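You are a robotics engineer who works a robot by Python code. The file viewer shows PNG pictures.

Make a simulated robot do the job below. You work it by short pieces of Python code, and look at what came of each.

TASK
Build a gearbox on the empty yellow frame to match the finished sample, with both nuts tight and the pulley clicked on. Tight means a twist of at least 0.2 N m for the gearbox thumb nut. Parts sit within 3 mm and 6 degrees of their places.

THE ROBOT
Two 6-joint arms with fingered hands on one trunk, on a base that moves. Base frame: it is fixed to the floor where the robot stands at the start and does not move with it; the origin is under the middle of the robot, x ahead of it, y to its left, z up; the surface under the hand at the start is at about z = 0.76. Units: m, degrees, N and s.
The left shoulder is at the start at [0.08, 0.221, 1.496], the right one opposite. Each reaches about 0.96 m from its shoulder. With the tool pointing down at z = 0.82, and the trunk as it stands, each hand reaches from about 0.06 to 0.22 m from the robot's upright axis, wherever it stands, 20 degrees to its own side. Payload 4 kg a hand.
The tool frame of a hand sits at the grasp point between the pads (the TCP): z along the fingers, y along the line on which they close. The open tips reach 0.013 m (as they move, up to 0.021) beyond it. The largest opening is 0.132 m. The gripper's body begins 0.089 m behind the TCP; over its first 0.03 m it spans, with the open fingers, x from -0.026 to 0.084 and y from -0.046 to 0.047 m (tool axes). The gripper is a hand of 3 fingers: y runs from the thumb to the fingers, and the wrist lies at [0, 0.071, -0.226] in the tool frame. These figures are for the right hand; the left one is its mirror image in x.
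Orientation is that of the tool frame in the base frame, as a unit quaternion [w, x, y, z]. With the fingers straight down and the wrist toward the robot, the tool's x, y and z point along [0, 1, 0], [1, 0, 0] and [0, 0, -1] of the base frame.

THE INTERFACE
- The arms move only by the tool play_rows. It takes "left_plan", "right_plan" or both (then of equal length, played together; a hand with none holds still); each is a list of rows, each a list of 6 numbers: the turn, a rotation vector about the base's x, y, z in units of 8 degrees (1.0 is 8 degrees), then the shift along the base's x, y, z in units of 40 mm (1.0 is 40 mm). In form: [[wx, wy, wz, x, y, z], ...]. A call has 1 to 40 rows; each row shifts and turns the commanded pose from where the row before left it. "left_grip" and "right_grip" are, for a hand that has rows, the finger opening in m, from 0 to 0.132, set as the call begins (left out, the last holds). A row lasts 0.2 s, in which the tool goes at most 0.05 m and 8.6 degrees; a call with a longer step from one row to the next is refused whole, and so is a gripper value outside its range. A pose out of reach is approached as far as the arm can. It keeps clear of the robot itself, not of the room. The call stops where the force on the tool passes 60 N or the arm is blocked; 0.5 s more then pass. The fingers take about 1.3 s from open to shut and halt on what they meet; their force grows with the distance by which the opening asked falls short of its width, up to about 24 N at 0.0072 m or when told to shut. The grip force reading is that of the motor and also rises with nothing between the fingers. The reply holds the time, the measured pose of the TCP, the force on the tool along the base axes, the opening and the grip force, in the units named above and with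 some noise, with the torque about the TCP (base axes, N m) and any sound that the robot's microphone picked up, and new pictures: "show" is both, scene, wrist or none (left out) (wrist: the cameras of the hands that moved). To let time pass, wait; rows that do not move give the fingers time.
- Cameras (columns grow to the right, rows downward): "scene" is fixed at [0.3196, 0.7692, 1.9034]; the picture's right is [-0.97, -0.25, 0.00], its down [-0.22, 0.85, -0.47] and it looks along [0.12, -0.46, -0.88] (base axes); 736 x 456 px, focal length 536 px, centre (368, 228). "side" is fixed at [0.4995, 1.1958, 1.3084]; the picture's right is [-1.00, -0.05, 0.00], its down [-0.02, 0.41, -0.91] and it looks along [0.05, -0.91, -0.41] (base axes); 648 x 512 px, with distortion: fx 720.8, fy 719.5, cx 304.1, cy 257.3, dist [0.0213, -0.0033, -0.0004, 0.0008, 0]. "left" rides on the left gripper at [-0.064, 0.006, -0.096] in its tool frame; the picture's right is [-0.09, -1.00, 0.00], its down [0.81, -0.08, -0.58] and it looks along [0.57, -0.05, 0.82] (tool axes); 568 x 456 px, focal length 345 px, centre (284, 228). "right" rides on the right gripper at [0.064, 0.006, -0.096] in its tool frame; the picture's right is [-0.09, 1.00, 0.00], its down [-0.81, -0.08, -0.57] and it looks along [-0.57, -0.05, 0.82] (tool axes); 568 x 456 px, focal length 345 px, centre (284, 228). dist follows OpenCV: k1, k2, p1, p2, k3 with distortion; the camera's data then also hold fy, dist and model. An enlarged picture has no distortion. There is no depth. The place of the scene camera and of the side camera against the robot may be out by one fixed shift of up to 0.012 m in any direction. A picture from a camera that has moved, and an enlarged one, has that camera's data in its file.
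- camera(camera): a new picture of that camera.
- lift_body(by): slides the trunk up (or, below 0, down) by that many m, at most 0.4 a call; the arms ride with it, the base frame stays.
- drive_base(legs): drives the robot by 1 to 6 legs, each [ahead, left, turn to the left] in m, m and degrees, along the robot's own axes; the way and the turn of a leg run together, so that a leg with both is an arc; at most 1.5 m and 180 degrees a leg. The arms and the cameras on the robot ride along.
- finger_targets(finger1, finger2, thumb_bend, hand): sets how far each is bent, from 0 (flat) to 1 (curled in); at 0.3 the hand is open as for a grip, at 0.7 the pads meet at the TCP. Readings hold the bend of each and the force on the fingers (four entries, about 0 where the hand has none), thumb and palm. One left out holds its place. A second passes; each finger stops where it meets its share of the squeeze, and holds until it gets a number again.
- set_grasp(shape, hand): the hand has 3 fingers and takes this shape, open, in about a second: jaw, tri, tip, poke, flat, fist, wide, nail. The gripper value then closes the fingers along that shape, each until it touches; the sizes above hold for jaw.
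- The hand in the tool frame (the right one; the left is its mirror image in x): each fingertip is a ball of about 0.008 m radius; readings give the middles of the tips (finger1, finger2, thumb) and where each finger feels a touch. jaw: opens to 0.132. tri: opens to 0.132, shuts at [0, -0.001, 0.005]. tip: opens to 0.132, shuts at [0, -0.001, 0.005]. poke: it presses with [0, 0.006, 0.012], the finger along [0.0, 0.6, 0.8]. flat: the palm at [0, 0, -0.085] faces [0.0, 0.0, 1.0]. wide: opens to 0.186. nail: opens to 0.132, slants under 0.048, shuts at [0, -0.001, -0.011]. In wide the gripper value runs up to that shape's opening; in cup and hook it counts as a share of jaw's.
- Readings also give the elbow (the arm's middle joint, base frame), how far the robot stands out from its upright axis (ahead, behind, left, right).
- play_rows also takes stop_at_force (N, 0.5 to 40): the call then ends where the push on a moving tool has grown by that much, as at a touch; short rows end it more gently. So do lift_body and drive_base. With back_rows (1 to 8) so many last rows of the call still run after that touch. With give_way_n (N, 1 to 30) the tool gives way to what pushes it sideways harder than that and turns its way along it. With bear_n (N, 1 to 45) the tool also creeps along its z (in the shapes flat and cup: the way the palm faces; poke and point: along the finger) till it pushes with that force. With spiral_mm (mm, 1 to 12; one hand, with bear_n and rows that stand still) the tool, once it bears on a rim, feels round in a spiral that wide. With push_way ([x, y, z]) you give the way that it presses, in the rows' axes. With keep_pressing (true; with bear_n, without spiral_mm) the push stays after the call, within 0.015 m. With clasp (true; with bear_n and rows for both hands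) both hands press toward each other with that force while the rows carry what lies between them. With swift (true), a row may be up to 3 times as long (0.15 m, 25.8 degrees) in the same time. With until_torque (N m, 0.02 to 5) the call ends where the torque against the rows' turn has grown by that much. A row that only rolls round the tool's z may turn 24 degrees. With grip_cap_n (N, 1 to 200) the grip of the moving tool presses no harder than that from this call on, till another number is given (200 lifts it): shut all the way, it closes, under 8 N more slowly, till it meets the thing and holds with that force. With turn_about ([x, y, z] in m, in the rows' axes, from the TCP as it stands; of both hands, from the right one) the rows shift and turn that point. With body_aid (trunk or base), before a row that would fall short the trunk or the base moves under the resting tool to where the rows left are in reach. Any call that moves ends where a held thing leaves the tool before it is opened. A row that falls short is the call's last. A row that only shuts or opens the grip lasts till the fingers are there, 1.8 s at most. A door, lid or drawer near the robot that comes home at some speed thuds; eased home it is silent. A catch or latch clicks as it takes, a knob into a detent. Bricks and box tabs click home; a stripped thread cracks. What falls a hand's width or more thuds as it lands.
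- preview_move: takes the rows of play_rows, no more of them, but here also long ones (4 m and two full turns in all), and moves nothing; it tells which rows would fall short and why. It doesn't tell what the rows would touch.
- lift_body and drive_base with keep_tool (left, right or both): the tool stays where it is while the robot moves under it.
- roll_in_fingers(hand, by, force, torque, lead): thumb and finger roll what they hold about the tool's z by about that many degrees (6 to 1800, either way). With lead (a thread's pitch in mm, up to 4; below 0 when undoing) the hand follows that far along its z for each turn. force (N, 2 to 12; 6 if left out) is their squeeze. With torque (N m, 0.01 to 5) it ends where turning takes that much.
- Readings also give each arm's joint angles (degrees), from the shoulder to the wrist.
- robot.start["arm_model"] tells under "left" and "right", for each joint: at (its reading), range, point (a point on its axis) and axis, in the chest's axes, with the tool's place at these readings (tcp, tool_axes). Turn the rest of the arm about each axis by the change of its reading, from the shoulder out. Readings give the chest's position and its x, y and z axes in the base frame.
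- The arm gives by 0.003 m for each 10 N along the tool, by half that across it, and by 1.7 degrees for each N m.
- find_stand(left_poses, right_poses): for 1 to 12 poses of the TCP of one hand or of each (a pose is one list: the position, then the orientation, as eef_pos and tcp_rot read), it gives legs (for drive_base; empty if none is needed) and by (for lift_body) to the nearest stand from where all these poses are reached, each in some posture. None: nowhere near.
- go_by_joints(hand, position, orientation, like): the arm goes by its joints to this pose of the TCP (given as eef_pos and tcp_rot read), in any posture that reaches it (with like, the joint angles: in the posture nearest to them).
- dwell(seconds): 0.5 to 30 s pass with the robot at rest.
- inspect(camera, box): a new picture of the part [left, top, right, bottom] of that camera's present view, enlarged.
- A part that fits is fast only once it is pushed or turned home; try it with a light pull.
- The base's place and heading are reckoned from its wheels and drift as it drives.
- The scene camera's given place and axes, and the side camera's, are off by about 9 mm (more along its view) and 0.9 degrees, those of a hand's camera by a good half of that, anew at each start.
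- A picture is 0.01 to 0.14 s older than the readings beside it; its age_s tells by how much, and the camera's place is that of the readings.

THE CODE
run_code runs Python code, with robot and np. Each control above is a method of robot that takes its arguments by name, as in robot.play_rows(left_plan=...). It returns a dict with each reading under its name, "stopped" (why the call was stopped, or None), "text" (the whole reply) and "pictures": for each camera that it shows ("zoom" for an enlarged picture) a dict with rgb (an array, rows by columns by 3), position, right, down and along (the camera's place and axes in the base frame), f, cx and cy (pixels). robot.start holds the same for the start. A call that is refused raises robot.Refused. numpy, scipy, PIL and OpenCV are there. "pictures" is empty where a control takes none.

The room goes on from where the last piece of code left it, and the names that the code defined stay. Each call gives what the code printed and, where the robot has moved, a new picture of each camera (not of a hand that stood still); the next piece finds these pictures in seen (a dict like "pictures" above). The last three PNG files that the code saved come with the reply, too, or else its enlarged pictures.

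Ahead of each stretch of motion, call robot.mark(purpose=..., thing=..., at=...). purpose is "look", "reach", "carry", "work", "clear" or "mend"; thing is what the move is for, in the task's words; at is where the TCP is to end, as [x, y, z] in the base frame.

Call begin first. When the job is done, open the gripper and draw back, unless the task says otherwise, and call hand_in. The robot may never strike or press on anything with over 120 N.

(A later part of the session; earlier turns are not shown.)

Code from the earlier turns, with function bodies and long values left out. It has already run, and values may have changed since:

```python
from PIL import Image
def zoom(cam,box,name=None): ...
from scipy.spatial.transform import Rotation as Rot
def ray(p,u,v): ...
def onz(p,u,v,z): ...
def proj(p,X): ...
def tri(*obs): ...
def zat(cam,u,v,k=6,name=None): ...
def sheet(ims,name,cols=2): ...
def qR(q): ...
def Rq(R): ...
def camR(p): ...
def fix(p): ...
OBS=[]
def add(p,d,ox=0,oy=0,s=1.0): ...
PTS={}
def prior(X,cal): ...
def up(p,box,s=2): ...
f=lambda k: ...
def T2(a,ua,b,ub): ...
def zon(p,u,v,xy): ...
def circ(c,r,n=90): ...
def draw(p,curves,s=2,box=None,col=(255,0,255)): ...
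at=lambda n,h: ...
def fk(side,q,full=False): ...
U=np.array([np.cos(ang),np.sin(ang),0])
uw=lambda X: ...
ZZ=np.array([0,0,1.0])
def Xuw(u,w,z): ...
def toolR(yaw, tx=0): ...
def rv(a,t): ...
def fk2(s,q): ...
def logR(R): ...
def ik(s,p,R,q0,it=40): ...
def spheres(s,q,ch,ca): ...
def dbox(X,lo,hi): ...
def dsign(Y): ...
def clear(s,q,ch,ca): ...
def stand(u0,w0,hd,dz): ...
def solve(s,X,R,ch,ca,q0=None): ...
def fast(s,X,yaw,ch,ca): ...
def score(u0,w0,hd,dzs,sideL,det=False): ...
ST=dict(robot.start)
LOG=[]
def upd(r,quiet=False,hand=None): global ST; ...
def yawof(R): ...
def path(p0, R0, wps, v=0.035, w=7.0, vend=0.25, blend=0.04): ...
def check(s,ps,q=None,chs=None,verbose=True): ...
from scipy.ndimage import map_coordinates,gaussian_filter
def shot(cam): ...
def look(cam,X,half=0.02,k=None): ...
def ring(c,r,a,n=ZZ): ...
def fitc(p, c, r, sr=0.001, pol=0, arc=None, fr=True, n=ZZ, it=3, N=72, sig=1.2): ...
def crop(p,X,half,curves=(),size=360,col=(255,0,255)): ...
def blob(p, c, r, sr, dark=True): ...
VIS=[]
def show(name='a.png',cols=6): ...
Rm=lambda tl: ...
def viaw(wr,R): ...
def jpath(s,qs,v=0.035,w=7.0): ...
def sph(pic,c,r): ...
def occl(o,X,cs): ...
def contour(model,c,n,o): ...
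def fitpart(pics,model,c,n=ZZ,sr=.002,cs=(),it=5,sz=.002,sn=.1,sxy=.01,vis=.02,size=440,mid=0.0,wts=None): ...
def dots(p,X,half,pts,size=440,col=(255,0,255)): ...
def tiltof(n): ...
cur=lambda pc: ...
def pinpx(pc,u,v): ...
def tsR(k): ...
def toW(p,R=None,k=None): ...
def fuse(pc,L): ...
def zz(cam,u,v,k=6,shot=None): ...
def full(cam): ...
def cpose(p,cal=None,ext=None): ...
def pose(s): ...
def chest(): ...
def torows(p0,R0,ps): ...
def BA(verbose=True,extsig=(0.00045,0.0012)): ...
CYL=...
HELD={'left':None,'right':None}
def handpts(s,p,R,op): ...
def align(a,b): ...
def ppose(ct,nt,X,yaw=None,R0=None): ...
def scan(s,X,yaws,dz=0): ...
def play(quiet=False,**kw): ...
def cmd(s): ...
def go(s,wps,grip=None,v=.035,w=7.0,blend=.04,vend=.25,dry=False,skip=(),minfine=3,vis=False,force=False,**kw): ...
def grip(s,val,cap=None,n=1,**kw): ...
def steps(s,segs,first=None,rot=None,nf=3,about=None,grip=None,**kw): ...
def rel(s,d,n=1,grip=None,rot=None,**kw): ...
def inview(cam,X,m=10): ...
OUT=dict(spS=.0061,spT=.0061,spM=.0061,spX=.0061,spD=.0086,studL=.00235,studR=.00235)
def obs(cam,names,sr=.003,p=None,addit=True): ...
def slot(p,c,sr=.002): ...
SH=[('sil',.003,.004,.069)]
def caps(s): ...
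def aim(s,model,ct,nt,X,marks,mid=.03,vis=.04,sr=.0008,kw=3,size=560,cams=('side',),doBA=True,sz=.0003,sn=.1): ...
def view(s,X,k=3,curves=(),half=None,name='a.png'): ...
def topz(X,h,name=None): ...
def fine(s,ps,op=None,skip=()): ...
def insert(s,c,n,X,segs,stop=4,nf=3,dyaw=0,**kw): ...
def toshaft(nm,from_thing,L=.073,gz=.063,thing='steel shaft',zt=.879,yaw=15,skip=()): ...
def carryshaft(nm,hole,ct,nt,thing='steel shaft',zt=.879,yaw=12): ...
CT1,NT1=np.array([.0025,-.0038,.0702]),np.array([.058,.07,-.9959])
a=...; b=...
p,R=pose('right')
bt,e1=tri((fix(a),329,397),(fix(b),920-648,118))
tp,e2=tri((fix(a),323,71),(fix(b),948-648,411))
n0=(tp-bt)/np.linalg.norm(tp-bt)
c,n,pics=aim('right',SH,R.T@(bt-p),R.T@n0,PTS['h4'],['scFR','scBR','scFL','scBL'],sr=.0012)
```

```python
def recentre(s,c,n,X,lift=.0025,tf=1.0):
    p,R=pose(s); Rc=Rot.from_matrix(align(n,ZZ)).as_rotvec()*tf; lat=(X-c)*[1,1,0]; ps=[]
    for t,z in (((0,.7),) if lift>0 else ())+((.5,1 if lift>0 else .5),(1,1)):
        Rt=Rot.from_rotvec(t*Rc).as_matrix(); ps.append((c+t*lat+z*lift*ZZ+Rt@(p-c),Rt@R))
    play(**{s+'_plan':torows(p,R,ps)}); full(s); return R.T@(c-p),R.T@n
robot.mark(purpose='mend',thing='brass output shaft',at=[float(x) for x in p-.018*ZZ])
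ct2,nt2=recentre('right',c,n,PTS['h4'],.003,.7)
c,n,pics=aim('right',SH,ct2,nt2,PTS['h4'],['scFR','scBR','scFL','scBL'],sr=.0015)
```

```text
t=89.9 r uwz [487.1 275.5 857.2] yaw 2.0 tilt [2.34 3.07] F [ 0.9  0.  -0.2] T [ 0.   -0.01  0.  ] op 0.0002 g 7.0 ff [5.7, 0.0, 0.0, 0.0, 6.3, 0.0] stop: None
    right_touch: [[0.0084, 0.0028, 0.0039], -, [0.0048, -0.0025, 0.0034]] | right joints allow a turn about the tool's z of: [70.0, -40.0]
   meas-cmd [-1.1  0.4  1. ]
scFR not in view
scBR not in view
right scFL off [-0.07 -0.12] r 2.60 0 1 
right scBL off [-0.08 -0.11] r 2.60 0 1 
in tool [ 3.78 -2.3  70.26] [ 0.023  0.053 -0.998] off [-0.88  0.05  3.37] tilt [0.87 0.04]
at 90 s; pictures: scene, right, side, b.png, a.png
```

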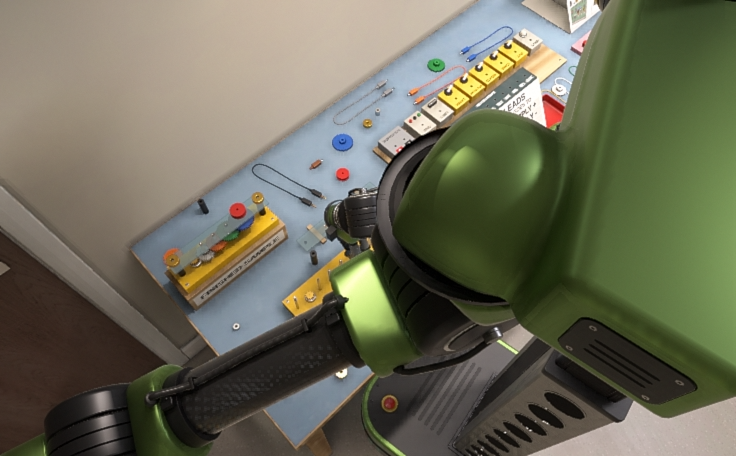

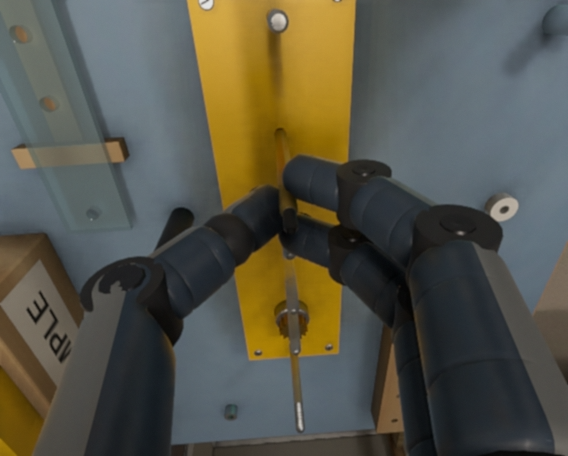

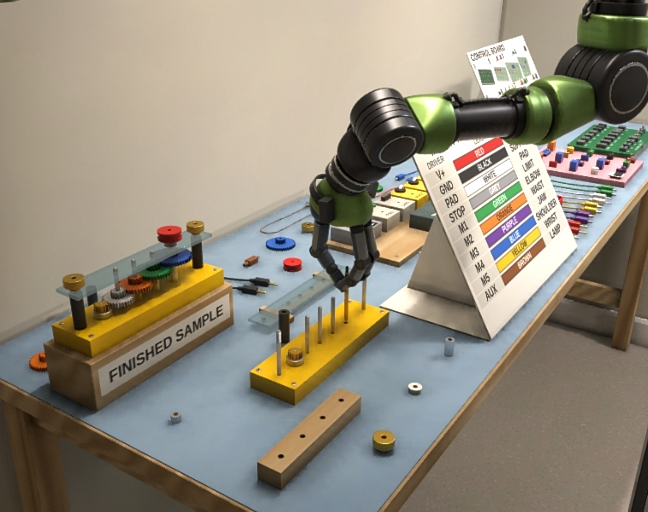

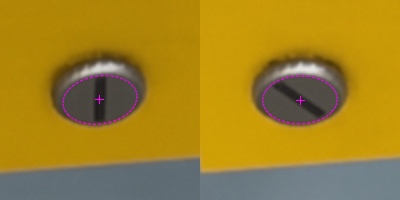

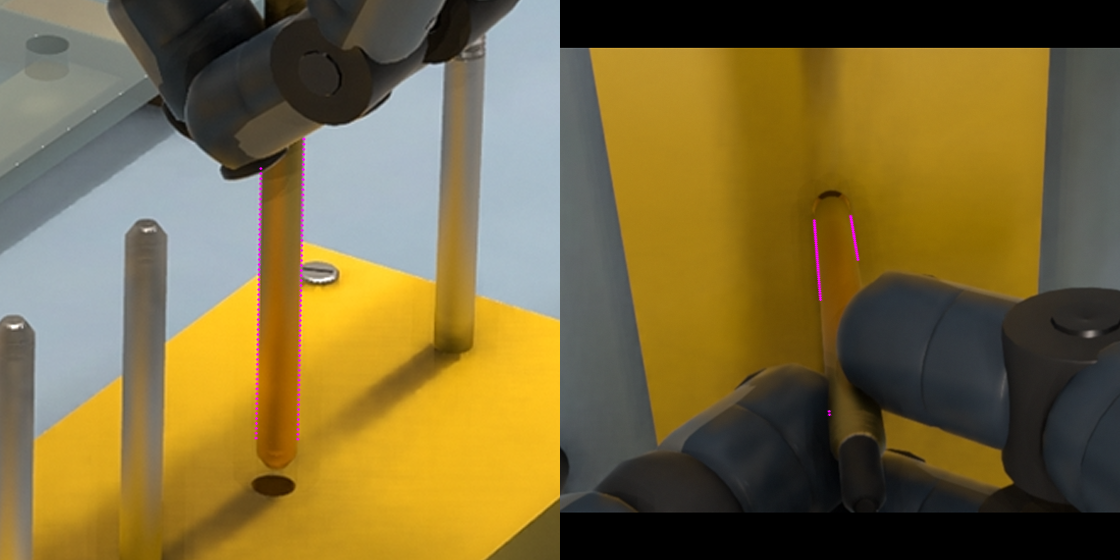

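```python
robot.mark(purpose='carry',thing='brass output shaft',at=[float(x) for x in pose('right')[0]-.021*ZZ])
r=steps('right',[(-6,7),(-12,5),(-4,4)],first=(.6,0),nf=2,stop_at_force=3.0)
p,R=pose('right'); print('tip',(uw(p+R@ct2-PTS['h4'])*1e3).round(1))
a,b=view('right',PTS['h4']+.04*ZZ,curves=[circ(PTS['h4']+.0733*ZZ,.0015)])
```

```text
t=93.7 r uwz [490.  273.9 839.3] yaw 2.0 tilt [2.34 3.07] F [ 0.4 -0.   1. ] T [ 0.04 -0.03 -0.02] op 0.0002 g 7.0 ff [6.5, 0.0, 0.0, 0.0, 7.0, 0.0] stop: stopped in row 16 (right hand): the force on the tool changed by as much as was asked; the commanded pose now lies on the row's line, as far along as the tool got
    right_touch: [[0.0081, 0.0025, 0.0047], -, [0.0031, -0.0017, 0.0039]] | right joints allow a turn about the tool's z of: [70.0, -40.0] | stopped in row 16 (right hand): the force on the tool changed by as much as was asked; the commanded pose now lies on the row's line, as far along as the tool got
tip [  1.7  -1.  -15.1]
at 94 s; pictures: scene, right, side, a.png
```

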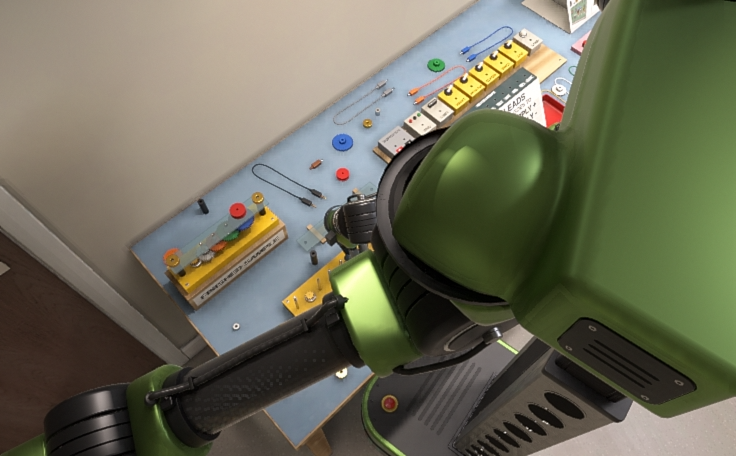

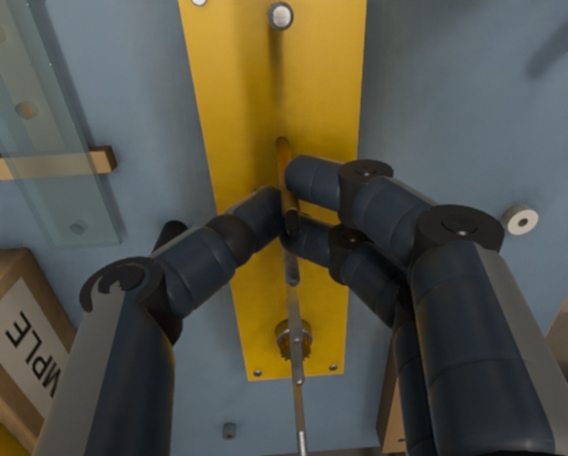

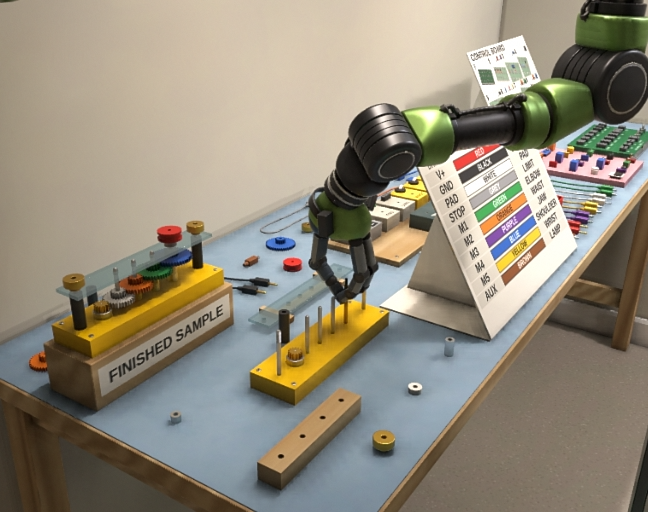

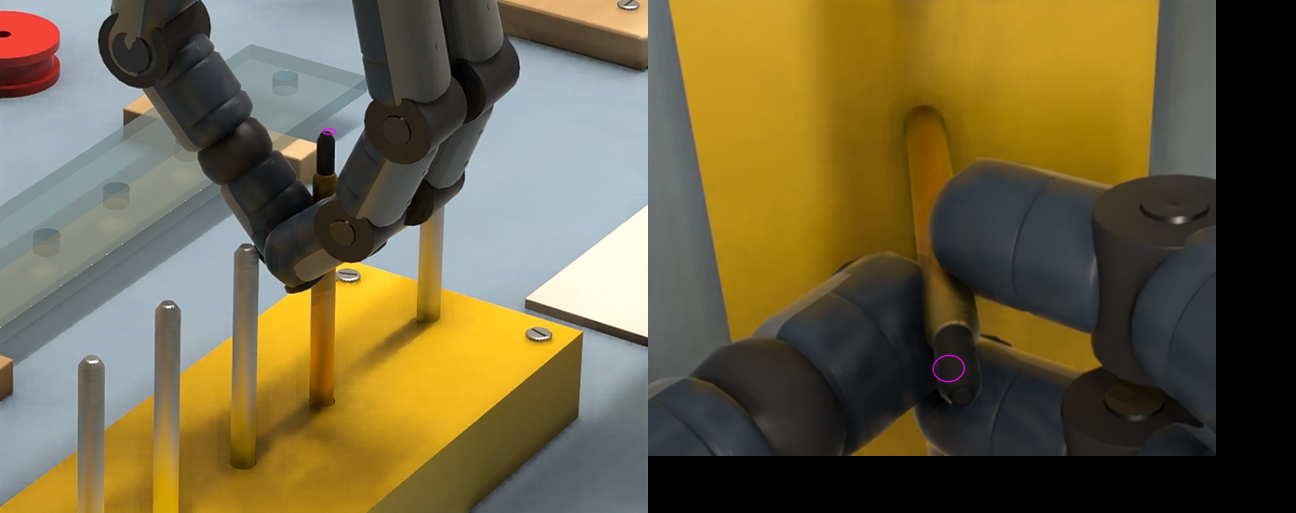

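```python
CYL['h4s']=(PTS['h4']+.0733*ZZ,.003); HELD['right']=None
print({n:(uw(PTS[n])*1e3).round(1) for n in('spT','spS','spD','spM','nutB','nutA','sl2','sl1','orange','blue','green','red','h1','h4')})
scan('right',PTS['spT']-.005*ZZ,(-60,-45,-30,-15,0))
p,R=cmd('right')
for yaw in(-30,-45):
    Rg=toolR(yaw); T=PTS['spT']*[1,1,0]+.773*ZZ-Rg@np.array([0,.0033,.005])
    go('right',[(p*[1,1,0]+.885*ZZ,R),(Xuw(.475,.2,.875),toolR(yaw/2)),(T+.045*ZZ,Rg),(T,Rg)],grip=.026,blend=.018,dry=True,skip=('spT',))
```

```text
{'spT': array([440.5, 127.7, 784.1]), 'spS': array([770.6, 340.1, 769. ]), 'spD': array([548.7, 126.7, 766.9]), 'spM': array([120.4, 564. , 776. ]), 'nutB': array([670.7, 106.8, 773.8]), 'nutA': array([169.4, 553.5, 773.8]), 'sl2': array([541.7, 342.1, 807.7]), 'sl1': array([647. , 631.8, 808. ]), 'orange': array([777.9, 579.8, 773.2]), 'blue': array([258.1, 556.4, 773.9]), 'green': array([-131.2,  577.3,  774.1]), 'red': array([328.4, 478.1, 771.8]), 'h1': array([583. , 273.7, 783.8]), 'h4': array([481.9, 273.9, 783.8])}
right [441. 128. 779.] 0 -60:J4 85 J6 -108 J7 -43 sign 27 | -45:J4 87 J6 -102 J7 -54 sign 29 | -30:J4 89 J6 -94 J7 -64 sign 29 | -15:J4 92 J6 -85 J7 -75 sign 29 | 0:J4 94 J6 -75 J7 -86 sign 13
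right 10 rows; unreachable [] clear {'sign': (0.02, 3), 'sample': (0.134, 0), 'wall': (0.362, 0), 'col': (0.052, 2)} 
   q end [-72. -12.   0.  89. -37. -94. -65.] J4min 89 J6 -98..-73 |J7|max 121
   near (mm,row): {'h4s': (8, 2), 'h3s': (15, 0), 'sign': (25, 3), 'studR': (39, 0), 'h2s': (42, 0)}
right 12 rows; unreachable [] clear {'sign': (0.021, 3), 'sample': (0.134, 0), 'wall': (0.362, 0), 'col': (0.053, 3)} 
   q end [ -71.  -10.    0.   87.  -32. -101.  -54.] J4min 87 J6 -106..-73 |J7|max 121
   near (mm,row): {'h4s': (9, 0), 'h3s': (15, 0), 'sign': (26, 3), 'studR': (39, 0), 'h2s': (42, 0)}
at 94 s; pictures: none, as the robot has not moved
```

```python
robot.mark(purpose='clear',thing='brass output shaft',at=[float(x) for x in p*[1,1,0]+.885*ZZ])
grip('right',.026)
Rg=toolR(-30); TRI=np.array([0,.0033,.005]); T=PTS['spT']*[1,1,0]+.774*ZZ-Rg@TRI
robot.mark(purpose='reach',thing='24 mm spacer',at=[float(x) for x in T])
go('right',[(p*[1,1,0]+.888*ZZ,R),(Xuw(.487,.2,.878),toolR(-15)),(T+.06*ZZ,Rg),(T+.024*ZZ,Rg)],blend=.018,skip=('spT',))
o=obs('right',['spT','spD','scFL','scBL','scFR','sl2'],.002); show('b.png')
a=look('side',PTS['h2']+.04*ZZ,k=6); Image.fromarray(draw(a,[circ(PTS[h]+.0573*ZZ,.0015) for h in('h1','h2','h3')]+[circ(PTS['h4']+.0733*ZZ,.001)],s=2)).save('a.png')
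```

```text
t=94.9 r uwz [490.  273.9 839.3] yaw 2.0 tilt [2.34 3.07] F [-0.2  0.2 -0.1] T [-0.02  0.01  0.  ] op 0.0267 g 0.0 ff [0.0, 0.0, 0.0, 0.0, 0.0, 0.1] stop: None
    left_mean force: [-0.14, -0.07, -0.16] | right_mean force: [0.07, 0.15, 0.58] | right joints allow a turn about the tool's z of: [70.0, -40.0]
   meas-cmd [0. 0. 0.]
   tips [[12.0, 21.5, 4.5], [-11.9, 19.5, 4.4], [0.1, -21.8, 4.3]]
right 10 rows; unreachable [] clear {'sign': (0.028, 3), 'sample': (0.134, 0), 'wall': (0.362, 0), 'col': (0.052, 2)} 
   q end [-72. -14.   0.  95. -37. -97. -67.] J4min 95 J6 -100..-73 |J7|max 122
   near (mm,row): {'h4s': (10, 1), 'h3s': (16, 0), 'sign': (32, 3), 'studR': (39, 0), 'h2s': (43, 0)}
t=97.5 r uwz [437.6 132.5 802.6] yaw -30.1 tilt [0.07 0.05] F [ 0.4 -0.6 -0.1] T [ 0.01  0.01 -0.01] op 0.0245 g 0.1 ff [0.0, 0.0, 0.0, 0.0, 0.0, 0.0] stop: None
    right joints allow a turn about the tool's z of: [40.0, -90.0]
   meas-cmd [-1.2  2.  -0.4]
   miss [-1.3  1.3 -1.1] q [-72.4, -14.3, 0.0, 95.2, -36.7, -96.8, -67.0]
right spT off [-0.98 -0.06] r 6.40 0.023 0.96 
spD not in view
scFL not in view
scBL not in view
right scFR off [ 1.82 -3.03] r 2.60 0 1 
sl2 not in view
at 97 s; pictures: scene, right, side, b.png, a.png
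```

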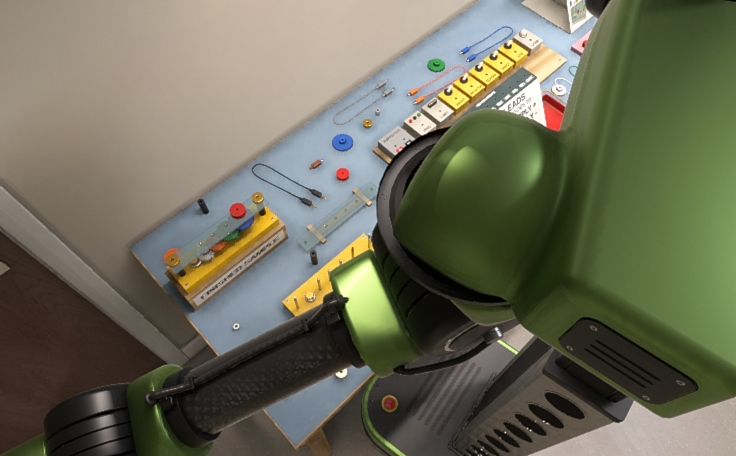

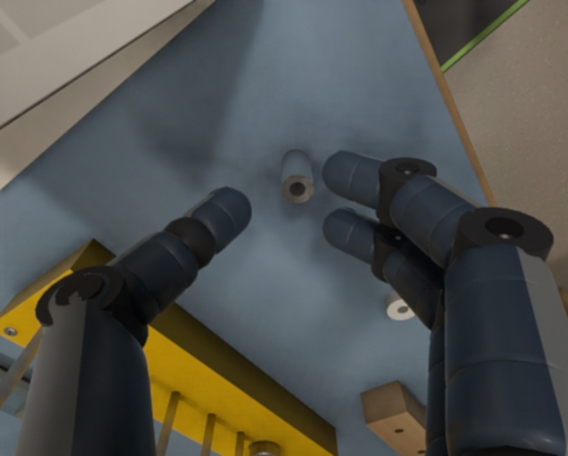

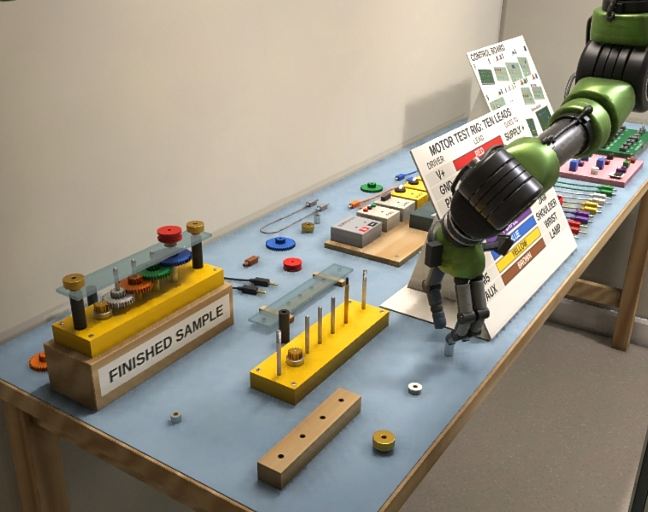

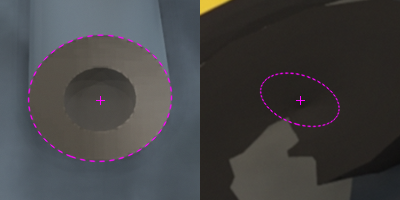

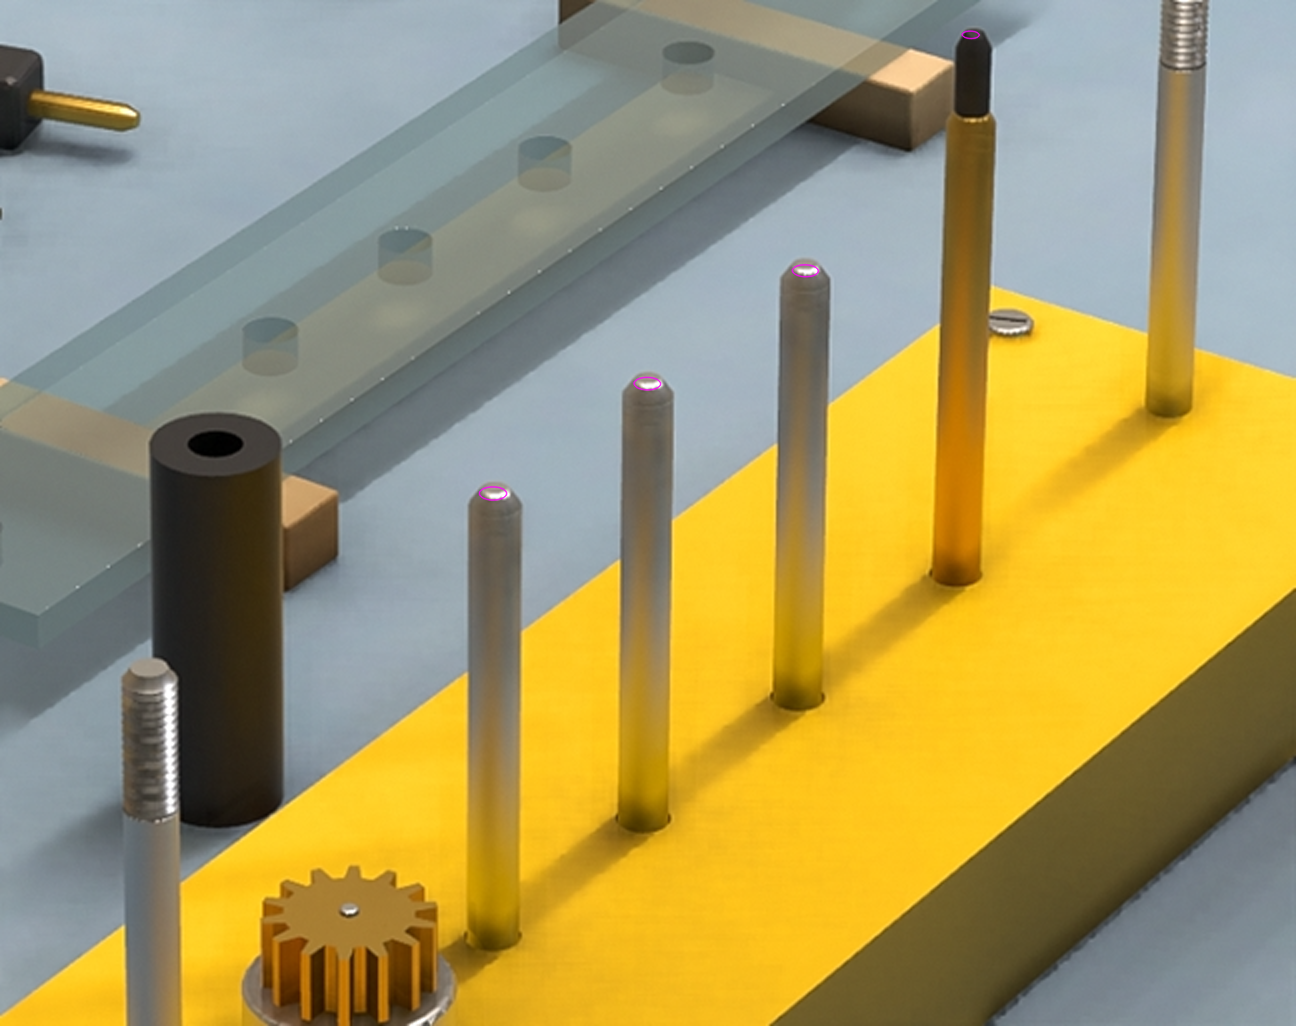

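```python
OBS.pop()
_slot=slot
def slotq(p,c):
    q=fix(p); im=gaussian_filter(p['rgb'].astype(float).mean(-1),1.0); best=0
    for t in np.radians(np.arange(0,180,4)):
        d=np.array([np.cos(t),np.sin(t),0]); n_=np.array([-d[1],d[0],0]); l=np.linspace(-.002,.002,12)[:,None]
        def sm(O): uv=proj(q,c+O)-.5; return map_coordinates(im,[uv[:,1],uv[:,0]],order=1,mode='nearest')
        m=sm(l*d); o_=np.minimum(sm(l*d+.0007*n_),sm(l*d-.0007*n_)); best=max(best,np.min((o_-m)/o_))
    return best
_obs=obs
def obs(cam,names,sr=.003,p=None,addit=True):
    n0=len(OBS); out=_obs(cam,names,sr,p,addit)
    for o in OBS[n0:]:
        if o[1].startswith('sc') and slotq(o[0],out[o[1]])<.15: print(o[1],'DROPPED'); OBS[:]=[x for x in OBS if x is not o]; out.pop(o[1])
    return out
OUT.update(spS=.0064,spT=.0064,spM=.0064,spX=.0064)
T=o['spT']*[1,1,0]+.774*ZZ-Rg@TRI
go('right',[(T,Rg)],v=.012,vis=True,skip=('spT',))
def intool(s,nm,r=None):
    o=obs(s,[nm],.002,addit=False); VIS.clear(); p,R=pose(s); v=R.T@(o[nm]-p); print(nm,'in tool',(v*1e3).round(2)); return v
v=intool('right','spT')
a,b=view('right',PTS['spT']-.01*ZZ)
```

```text
right 4 rows; unreachable [] clear {'sign': (0.025, 3), 'sample': (0.278, 3), 'wall': (0.51, 0), 'col': (0.074, 3)} 
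   q end [-72. -13.   0.  90. -37. -94. -65.] J4min 90 J6 -96..-94 |J7|max 67
   near (mm,row): {'sign': (30, 3), 'studR': (95, 0), 'h4s': (111, 0), 'h3s': (124, 3), 'h2s': (136, 3)}
t=99.0 r uwz [438.  130.7 778.3] yaw -29.7 tilt [-0.34 -0.19] F [-0.2 -0.6  0.3] T [ 0.01 -0.02  0.03] op 0.0245 g 0.0 ff [0.0, 0.0, 0.1, 0.1, 0.0, 0.0] stop: None
    right joints allow a turn about the tool's z of: [60.0, -90.0]
   meas-cmd [-0.8  1.  -1.7]
   miss [-0.2  0.4 -0.5] q [-72.9, -13.4, 0.0, 90.2, -36.7, -93.5, -64.3]
right spT off [-1.15  0.28] r 6.42 0.02 1.0 
spT in tool [-0.06  3.31 -5.61]
at 99 s; pictures: scene, right, side, a.png
```

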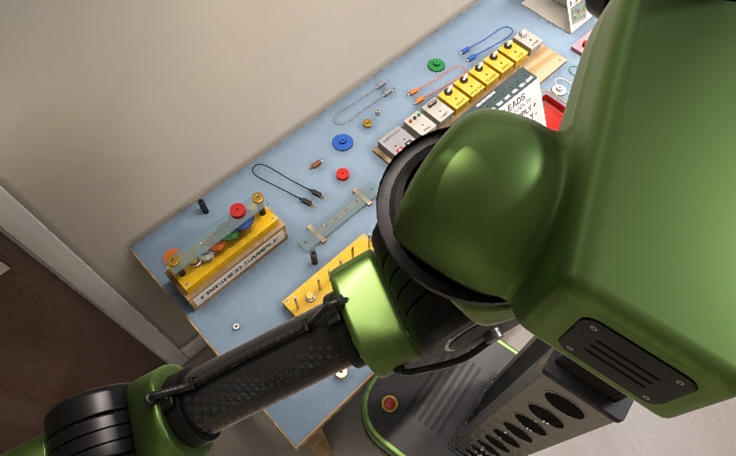

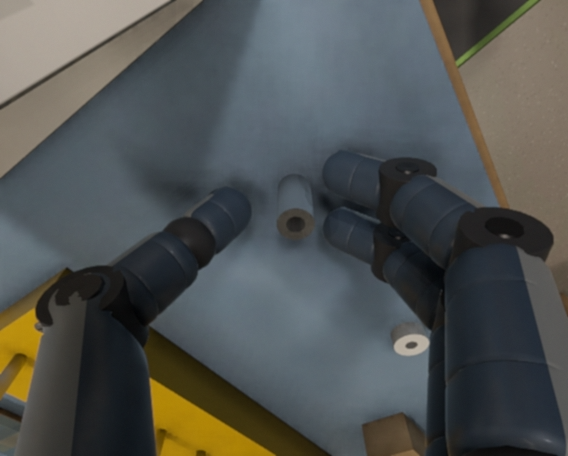

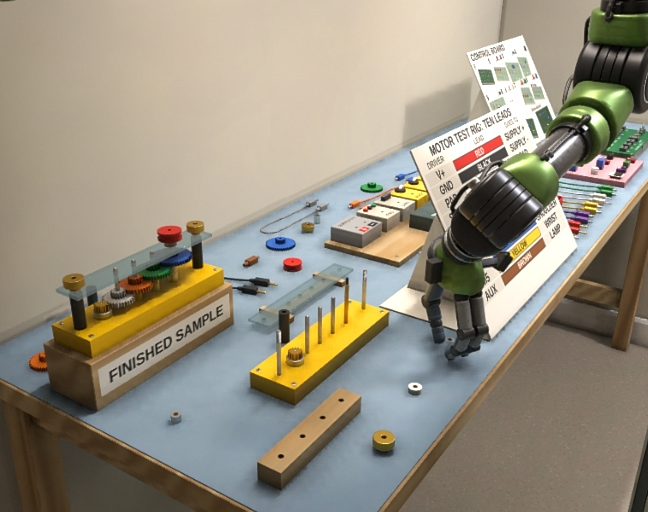

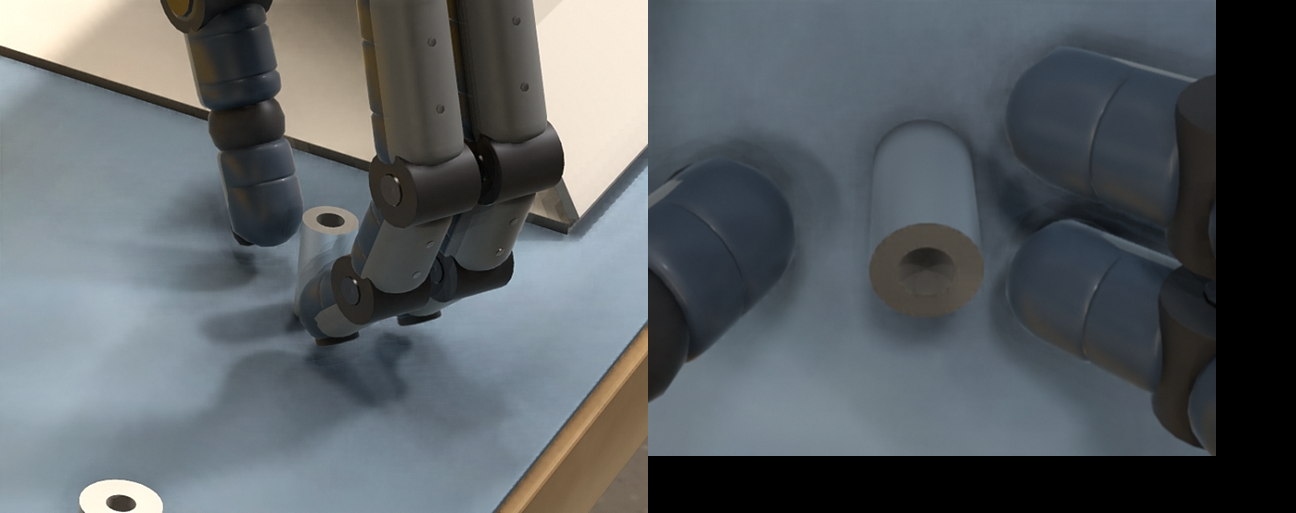

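```python
r=grip('right',0.0,cap=5.5,n=2)
a,b=view('right',PTS['spT']-.01*ZZ,name='b.png')
ff=ST['right_finger forces']
if ff[4]>1 and ff[0]+ff[1]>1:
    robot.mark(purpose='carry',thing='24 mm spacer',at=[float(x) for x in PTS['h3']+[0,0,.02]])
    steps('right',[(3,1),(22,3),(3,1)])
    a,b=view('right',PTS['spT']+.018*ZZ)
```

```text
t=100.7 r uwz [438.  130.8 778.5] yaw -29.7 tilt [-0.34 -0.19] F [-0.6  0.2 -0.6] T [-0.01 -0.    0.  ] op 0.001 g 5.5 ff [4.4, 2.1, 0.0, 0.0, 5.1, 0.0] stop: None
    left_mean force: [0.1, -0.03, 0.04] | right_mean force: [0.15, 0.12, 0.09] | right_touch: [[0.0071, 0.0083, 0.0048], [-0.0041, 0.0076, 0.0051], [0.0019, 0.0008, 0.0036]] | right joints allow a turn about the tool's z of: [60.0, -90.0]
   meas-cmd [-0.5  0.8 -1. ]
   tips [[11.6, 11.0, 6.3], [-11.9, 9.0, 4.9], [0.2, -6.9, 4.6]]
t=102.0 r uwz [438.  130.6 805.9] yaw -29.7 tilt [-0.18 -0.19] F [-0.4  0.3  0.3] T [-0.01  0.01 -0.01] op 0.0 g 3.7 ff [3.9, 2.0, 0.0, 0.0, 4.0, 0.1] stop: None
    right_touch: [[0.0061, 0.0079, 0.0056], [-0.0056, 0.0082, 0.0048], [0.0023, -0.0007, 0.005]] | right joints allow a turn about the tool's z of: [40.0, -90.0]
   meas-cmd [-0.4  0.3 -1.3]
at 102 s; pictures: scene, right, side, b.png, a.png
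```

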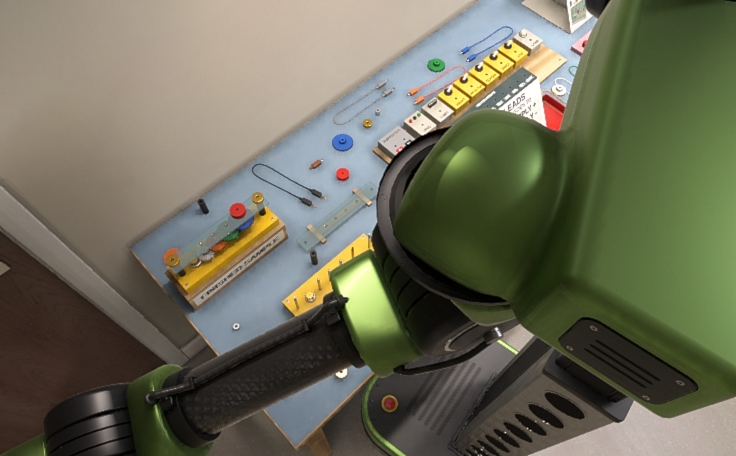

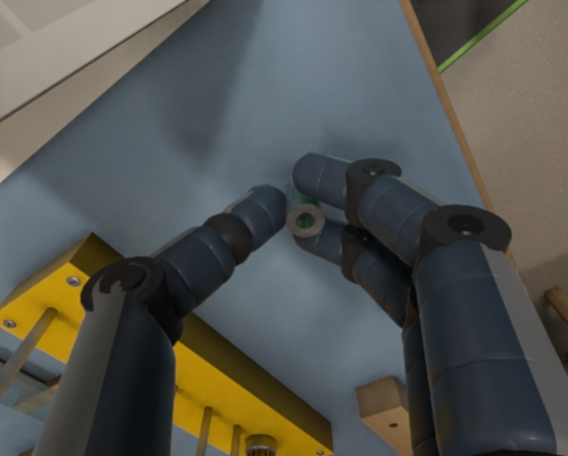

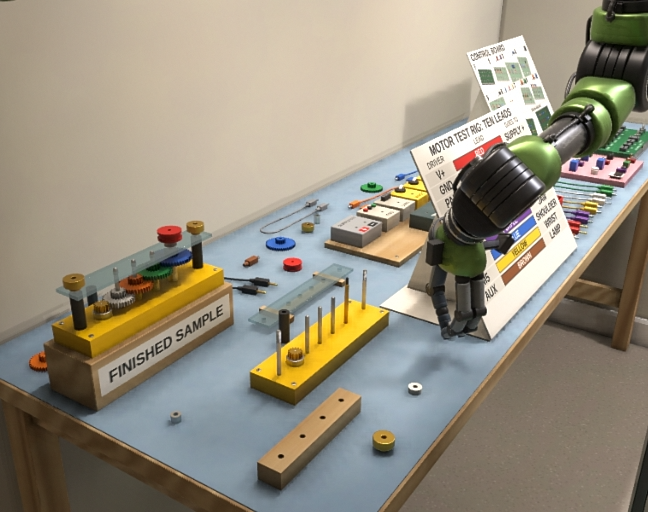

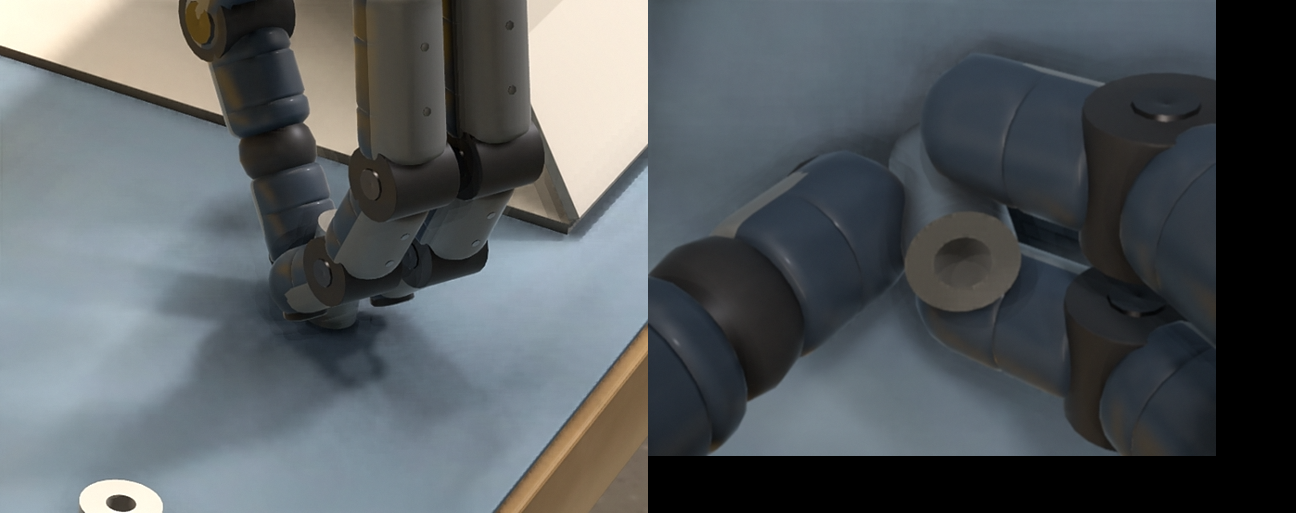

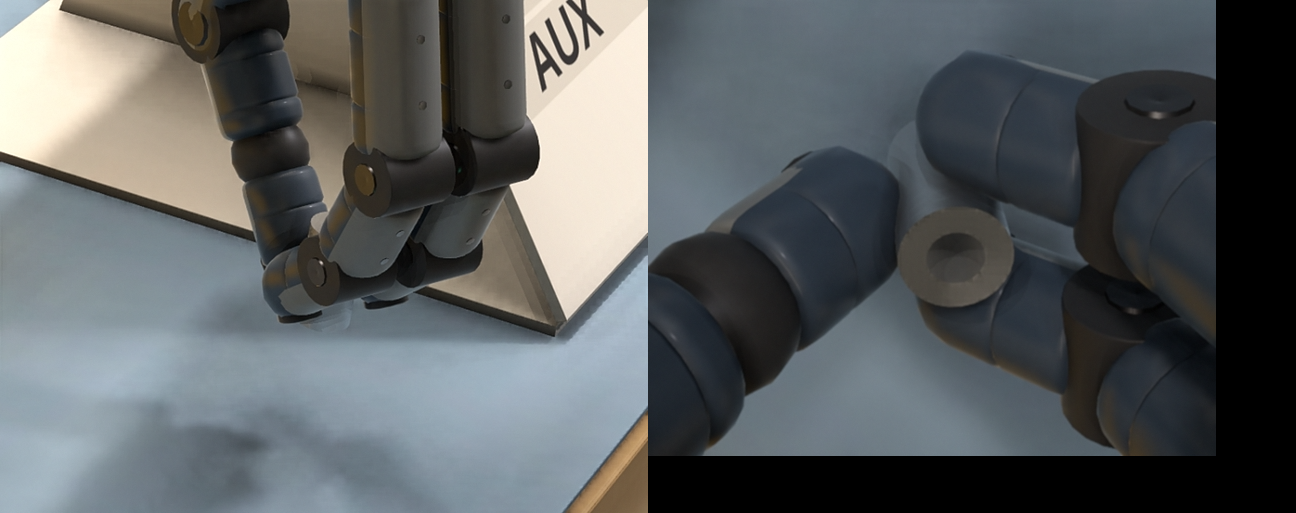

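```python
def occl(o,X,cs):
    m=np.zeros(len(X),bool); D=X-o; L=np.linalg.norm(D,axis=1); D=D/L[:,None]
    for a,b,r in cs:
        for t in np.linspace(0,1,7):
            c=a+t*(b-a)-o; s_=D@c; d2=np.maximum(c@c-s_**2,0); m|=(d2<r*r)&(s_-np.sqrt(np.maximum(r*r-d2,0))<L+.0005)
    return m
def caps(s):
    p,R=pose(s); out=[]
    for i,t in enumerate(ST[s+'_fingertips']):
        t=np.array(t); sg=1 if i<2 else -1; t[0]=(np.sign(t[0])*.012 if i<2 else 0); k=np.array([t[0],sg*max(.036,abs(t[1])+.012),-.043]); j=t+(np.array([0,.016,-.009]) if i<2 else np.array([0,-.012,-.016]))
        out+=[(p+R@t,p+R@j,.0087 if i<2 else .0094),(p+R@(j+[0,sg*.002,0]),p+R@k,.012),(p+R@k,p+R@np.array([t[0],sg*.026,-.09]),.014)]
    return out
def SPM(H,r=.0064,ri=.00325): return [('circ',r,H,0,360),('circ',ri,H,0,360),('sil',r,.0008,H-.001),('circ',r,0,-80,80)]
p,R=pose('right'); H=.0245
top=onz(fix(b),955-648,257,p[2]+.0056); print(R.T@(top-p))
n0=R@np.array([0,.07,-1]);n0/=np.linalg.norm(n0)
c,n=fitpart([a,b],SPM(H),top-H*n0,n0,sr=.001,cs=caps('right'),vis=.02,mid=.012,it=6,size=600,sz=.001); show(cols=3)
ct,nt=R.T@(c-p),R.T@n; print((ct*1e3).round(2),nt)
```

```text
[ 0.0012  0.0066 -0.0056]
[ 0.86  5.3  17.65] [ 0.0403  0.0544 -0.9977]
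at 102 s; pictures: a.png
```

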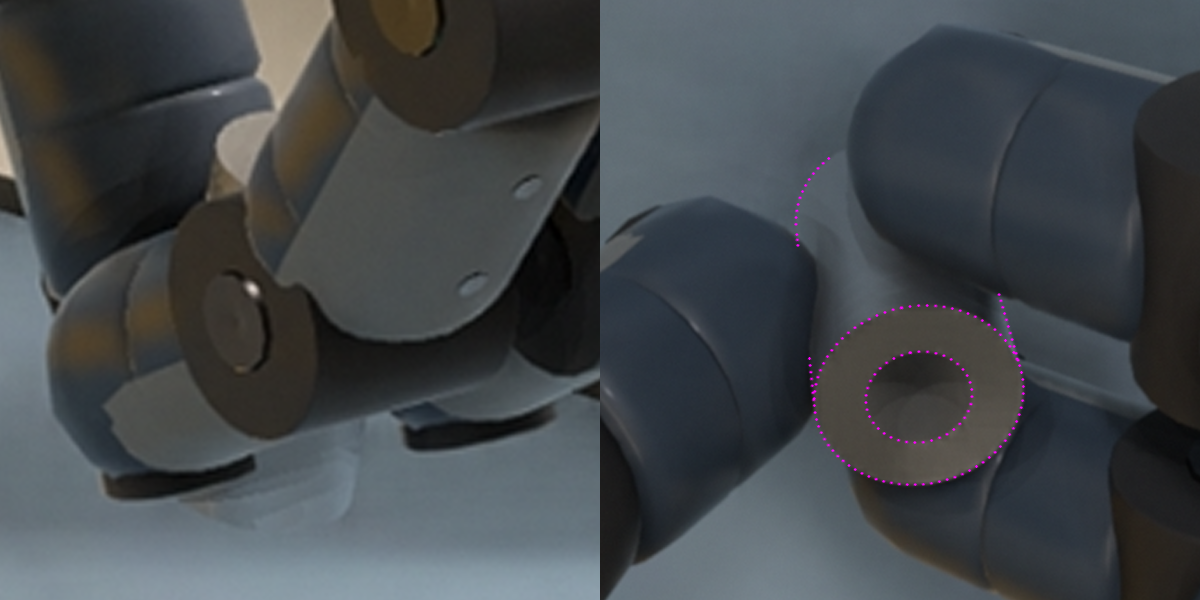

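```python
CYL.pop('spT'); HELD['right']=[(ct+nt*z,.0075) for z in(.006,.018)]
TOP={h:PTS[h]+.0575*ZZ for h in('h1','h2','h3')}; TOP['h4']=PTS['h4']+.0735*ZZ
tg=ppose(ct,nt,TOP['h3']+.005*ZZ,10)
robot.mark(purpose='carry',thing='24 mm spacer',at=[float(x) for x in tg[0]-.062*ZZ])
go('right',[(Xuw(.46,.145,.85),toolR(-25)),(tg[0]+Xuw(-.003,-.03,.018),tg[1]),(tg[0]+.012*ZZ,tg[1]),tg],blend=.014,skip=('h3s',))
c,n,pics=aim('right',SPM(H),ct,nt,TOP['h3'],['sl2','spD','scFL','scBL','scFR','scBR'],mid=.008,vis=.022,sr=.001,sz=.001,size=640)
```

```text
right 10 rows; unreachable [] clear {'sign': (0.033, 4), 'sample': (0.126, 9), 'wall': (0.357, 9), 'col': (0.053, 5)} 
   q end [ -50.   -1.    0.   93.  -30.  -70. -127.] J4min 93 J6 -99..-70 |J7|max 127
   near (mm,row): {'h4s': (13, 9), 'h2s': (16, 9), 'sign': (36, 4), 'h1s': (43, 9), 'sl2': (62, 9)}
t=104.5 r uwz [519.9 279.2 863.1] yaw 9.9 tilt [2.82 3.15] F [-0.6 -0.1 -0.3] T [-0.03 -0.01  0.  ] op 0.0004 g 3.7 ff [4.5, 1.9, 0.0, 0.0, 4.2, 0.1] stop: None
    right_touch: [[0.0058, 0.0068, 0.0046], [-0.0049, 0.0073, 0.0048], [0.001, -0.0007, 0.0044]] | right joints allow a turn about the tool's z of: [70.0, -30.0]
   meas-cmd [-0.8 -0.6 -0.4]
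   miss [-1.4 -0.8 -0. ] q [-49.7, -1.8, 0.0, 94.2, -30.1, -70.6, -126.8]
right sl2 off [-0.44 -0.27] r 3.33 0.02 1.0 
right spD off [-0.2  -0.08] r 8.98 0.021 1.0 
right scFL off [-0.28  0.03] r 2.60 0 1 
right scBL off [-0.4   0.03] r 2.60 0 1 
scFR not in view
scBR not in view
in tool [ 1.57  5.59 17.43] [-0.013  0.044 -0.999] off [-1.96 -0.95  5.47] tilt [3.14 0.4 ]
at 105 s; pictures: scene, right, side, b.png, a.png
```

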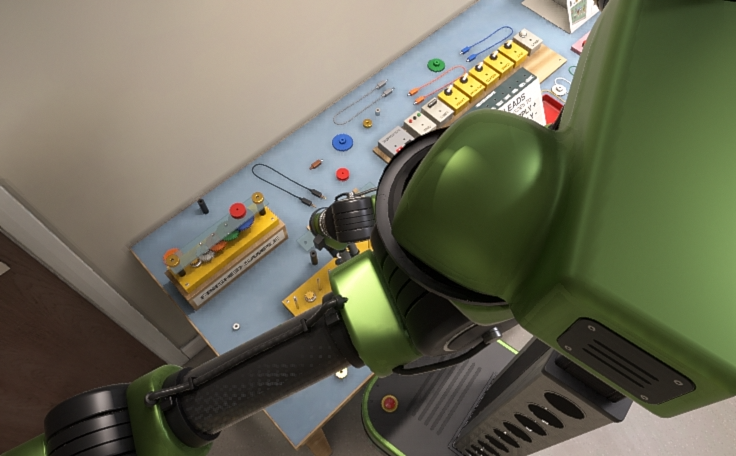

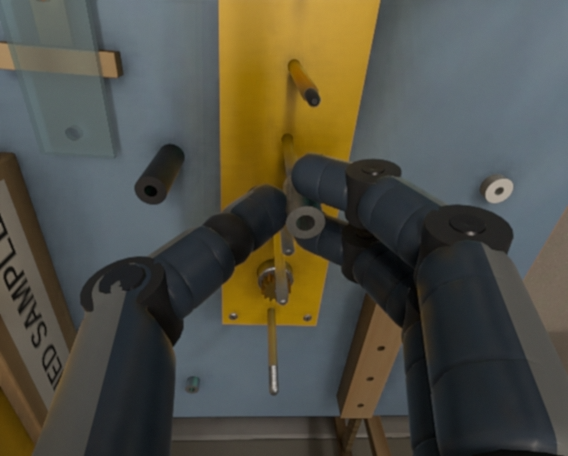

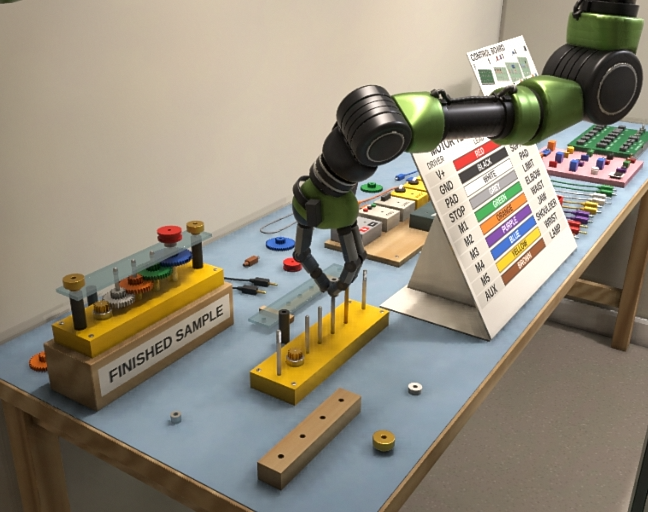

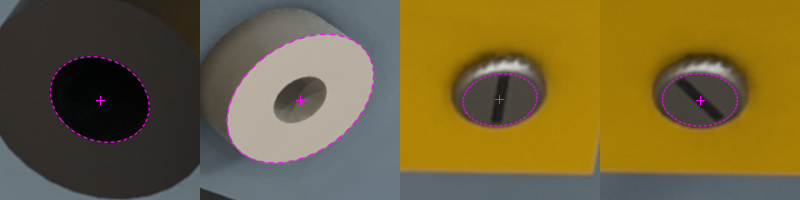

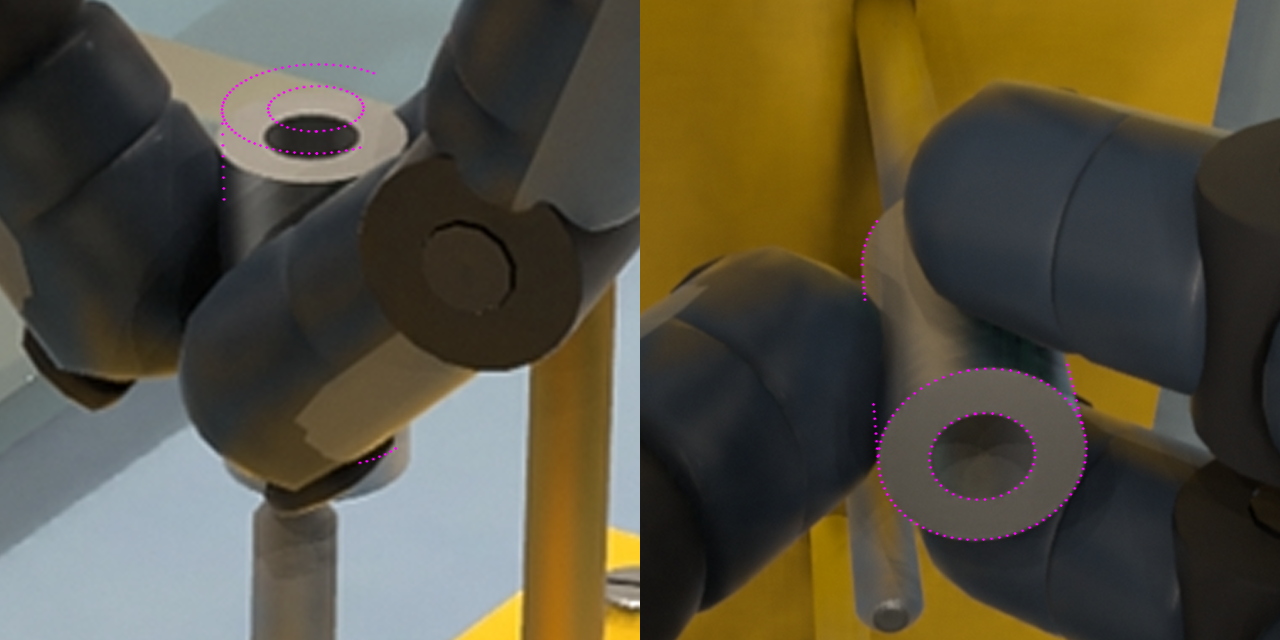

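```python
def topinit(pics,X,r,sr=.004,n=ZZ):
    o=[]
    for pc in pics:
        c=blob(pc,X,r,sr); c,r2,e,sh=fitc(pc,c,r,r*.3,pol=1,n=n); o.append((fix(pc),*proj(fix(pc),c))); print('   bore',pc['cam'],'r %.2f'%(r2*1e3),e,sh)
    X2,e=tri(*o); print('   tri',e); return X2
p,R=pose('right')
top=topinit(pics,c+H*n,.00325)
for H_,r_ in((.0245,.0065),(.025,.0065)):
    n0=R@np.array([0,.05,-1]);n0/=np.linalg.norm(n0)
    c,n=fitpart(pics,SPM(H_,r_,.0033),top-H_*n0,n0,sr=.0008,cs=[(a_,b_,r-.0004) for a_,b_,r in caps('right')],vis=.02,mid=.008,it=6,size=520,sz=.001)
    print('in tool',(R.T@(c-p)*1e3).round(2),(R.T@n).round(3),'off',(uw(c-TOP['h3'])*1e3).round(2),'tilt',tiltof(n))
show(cols=2)
```

```text
bore side r 3.20 0.053 0.9
   bore right r 3.16 0.043 1.0
   tri [0.0, 0.0]
in tool [ 0.08  5.58 19.11] [ 0.002  0.045 -0.999] off [-0.58 -1.29  3.74] tilt [2.3  0.48]
in tool [ 0.45  5.58 19.53] [-0.011  0.044 -0.999] off [-0.96 -1.24  3.33] tilt [3.05 0.39]
at 105 s; pictures: a.png
```

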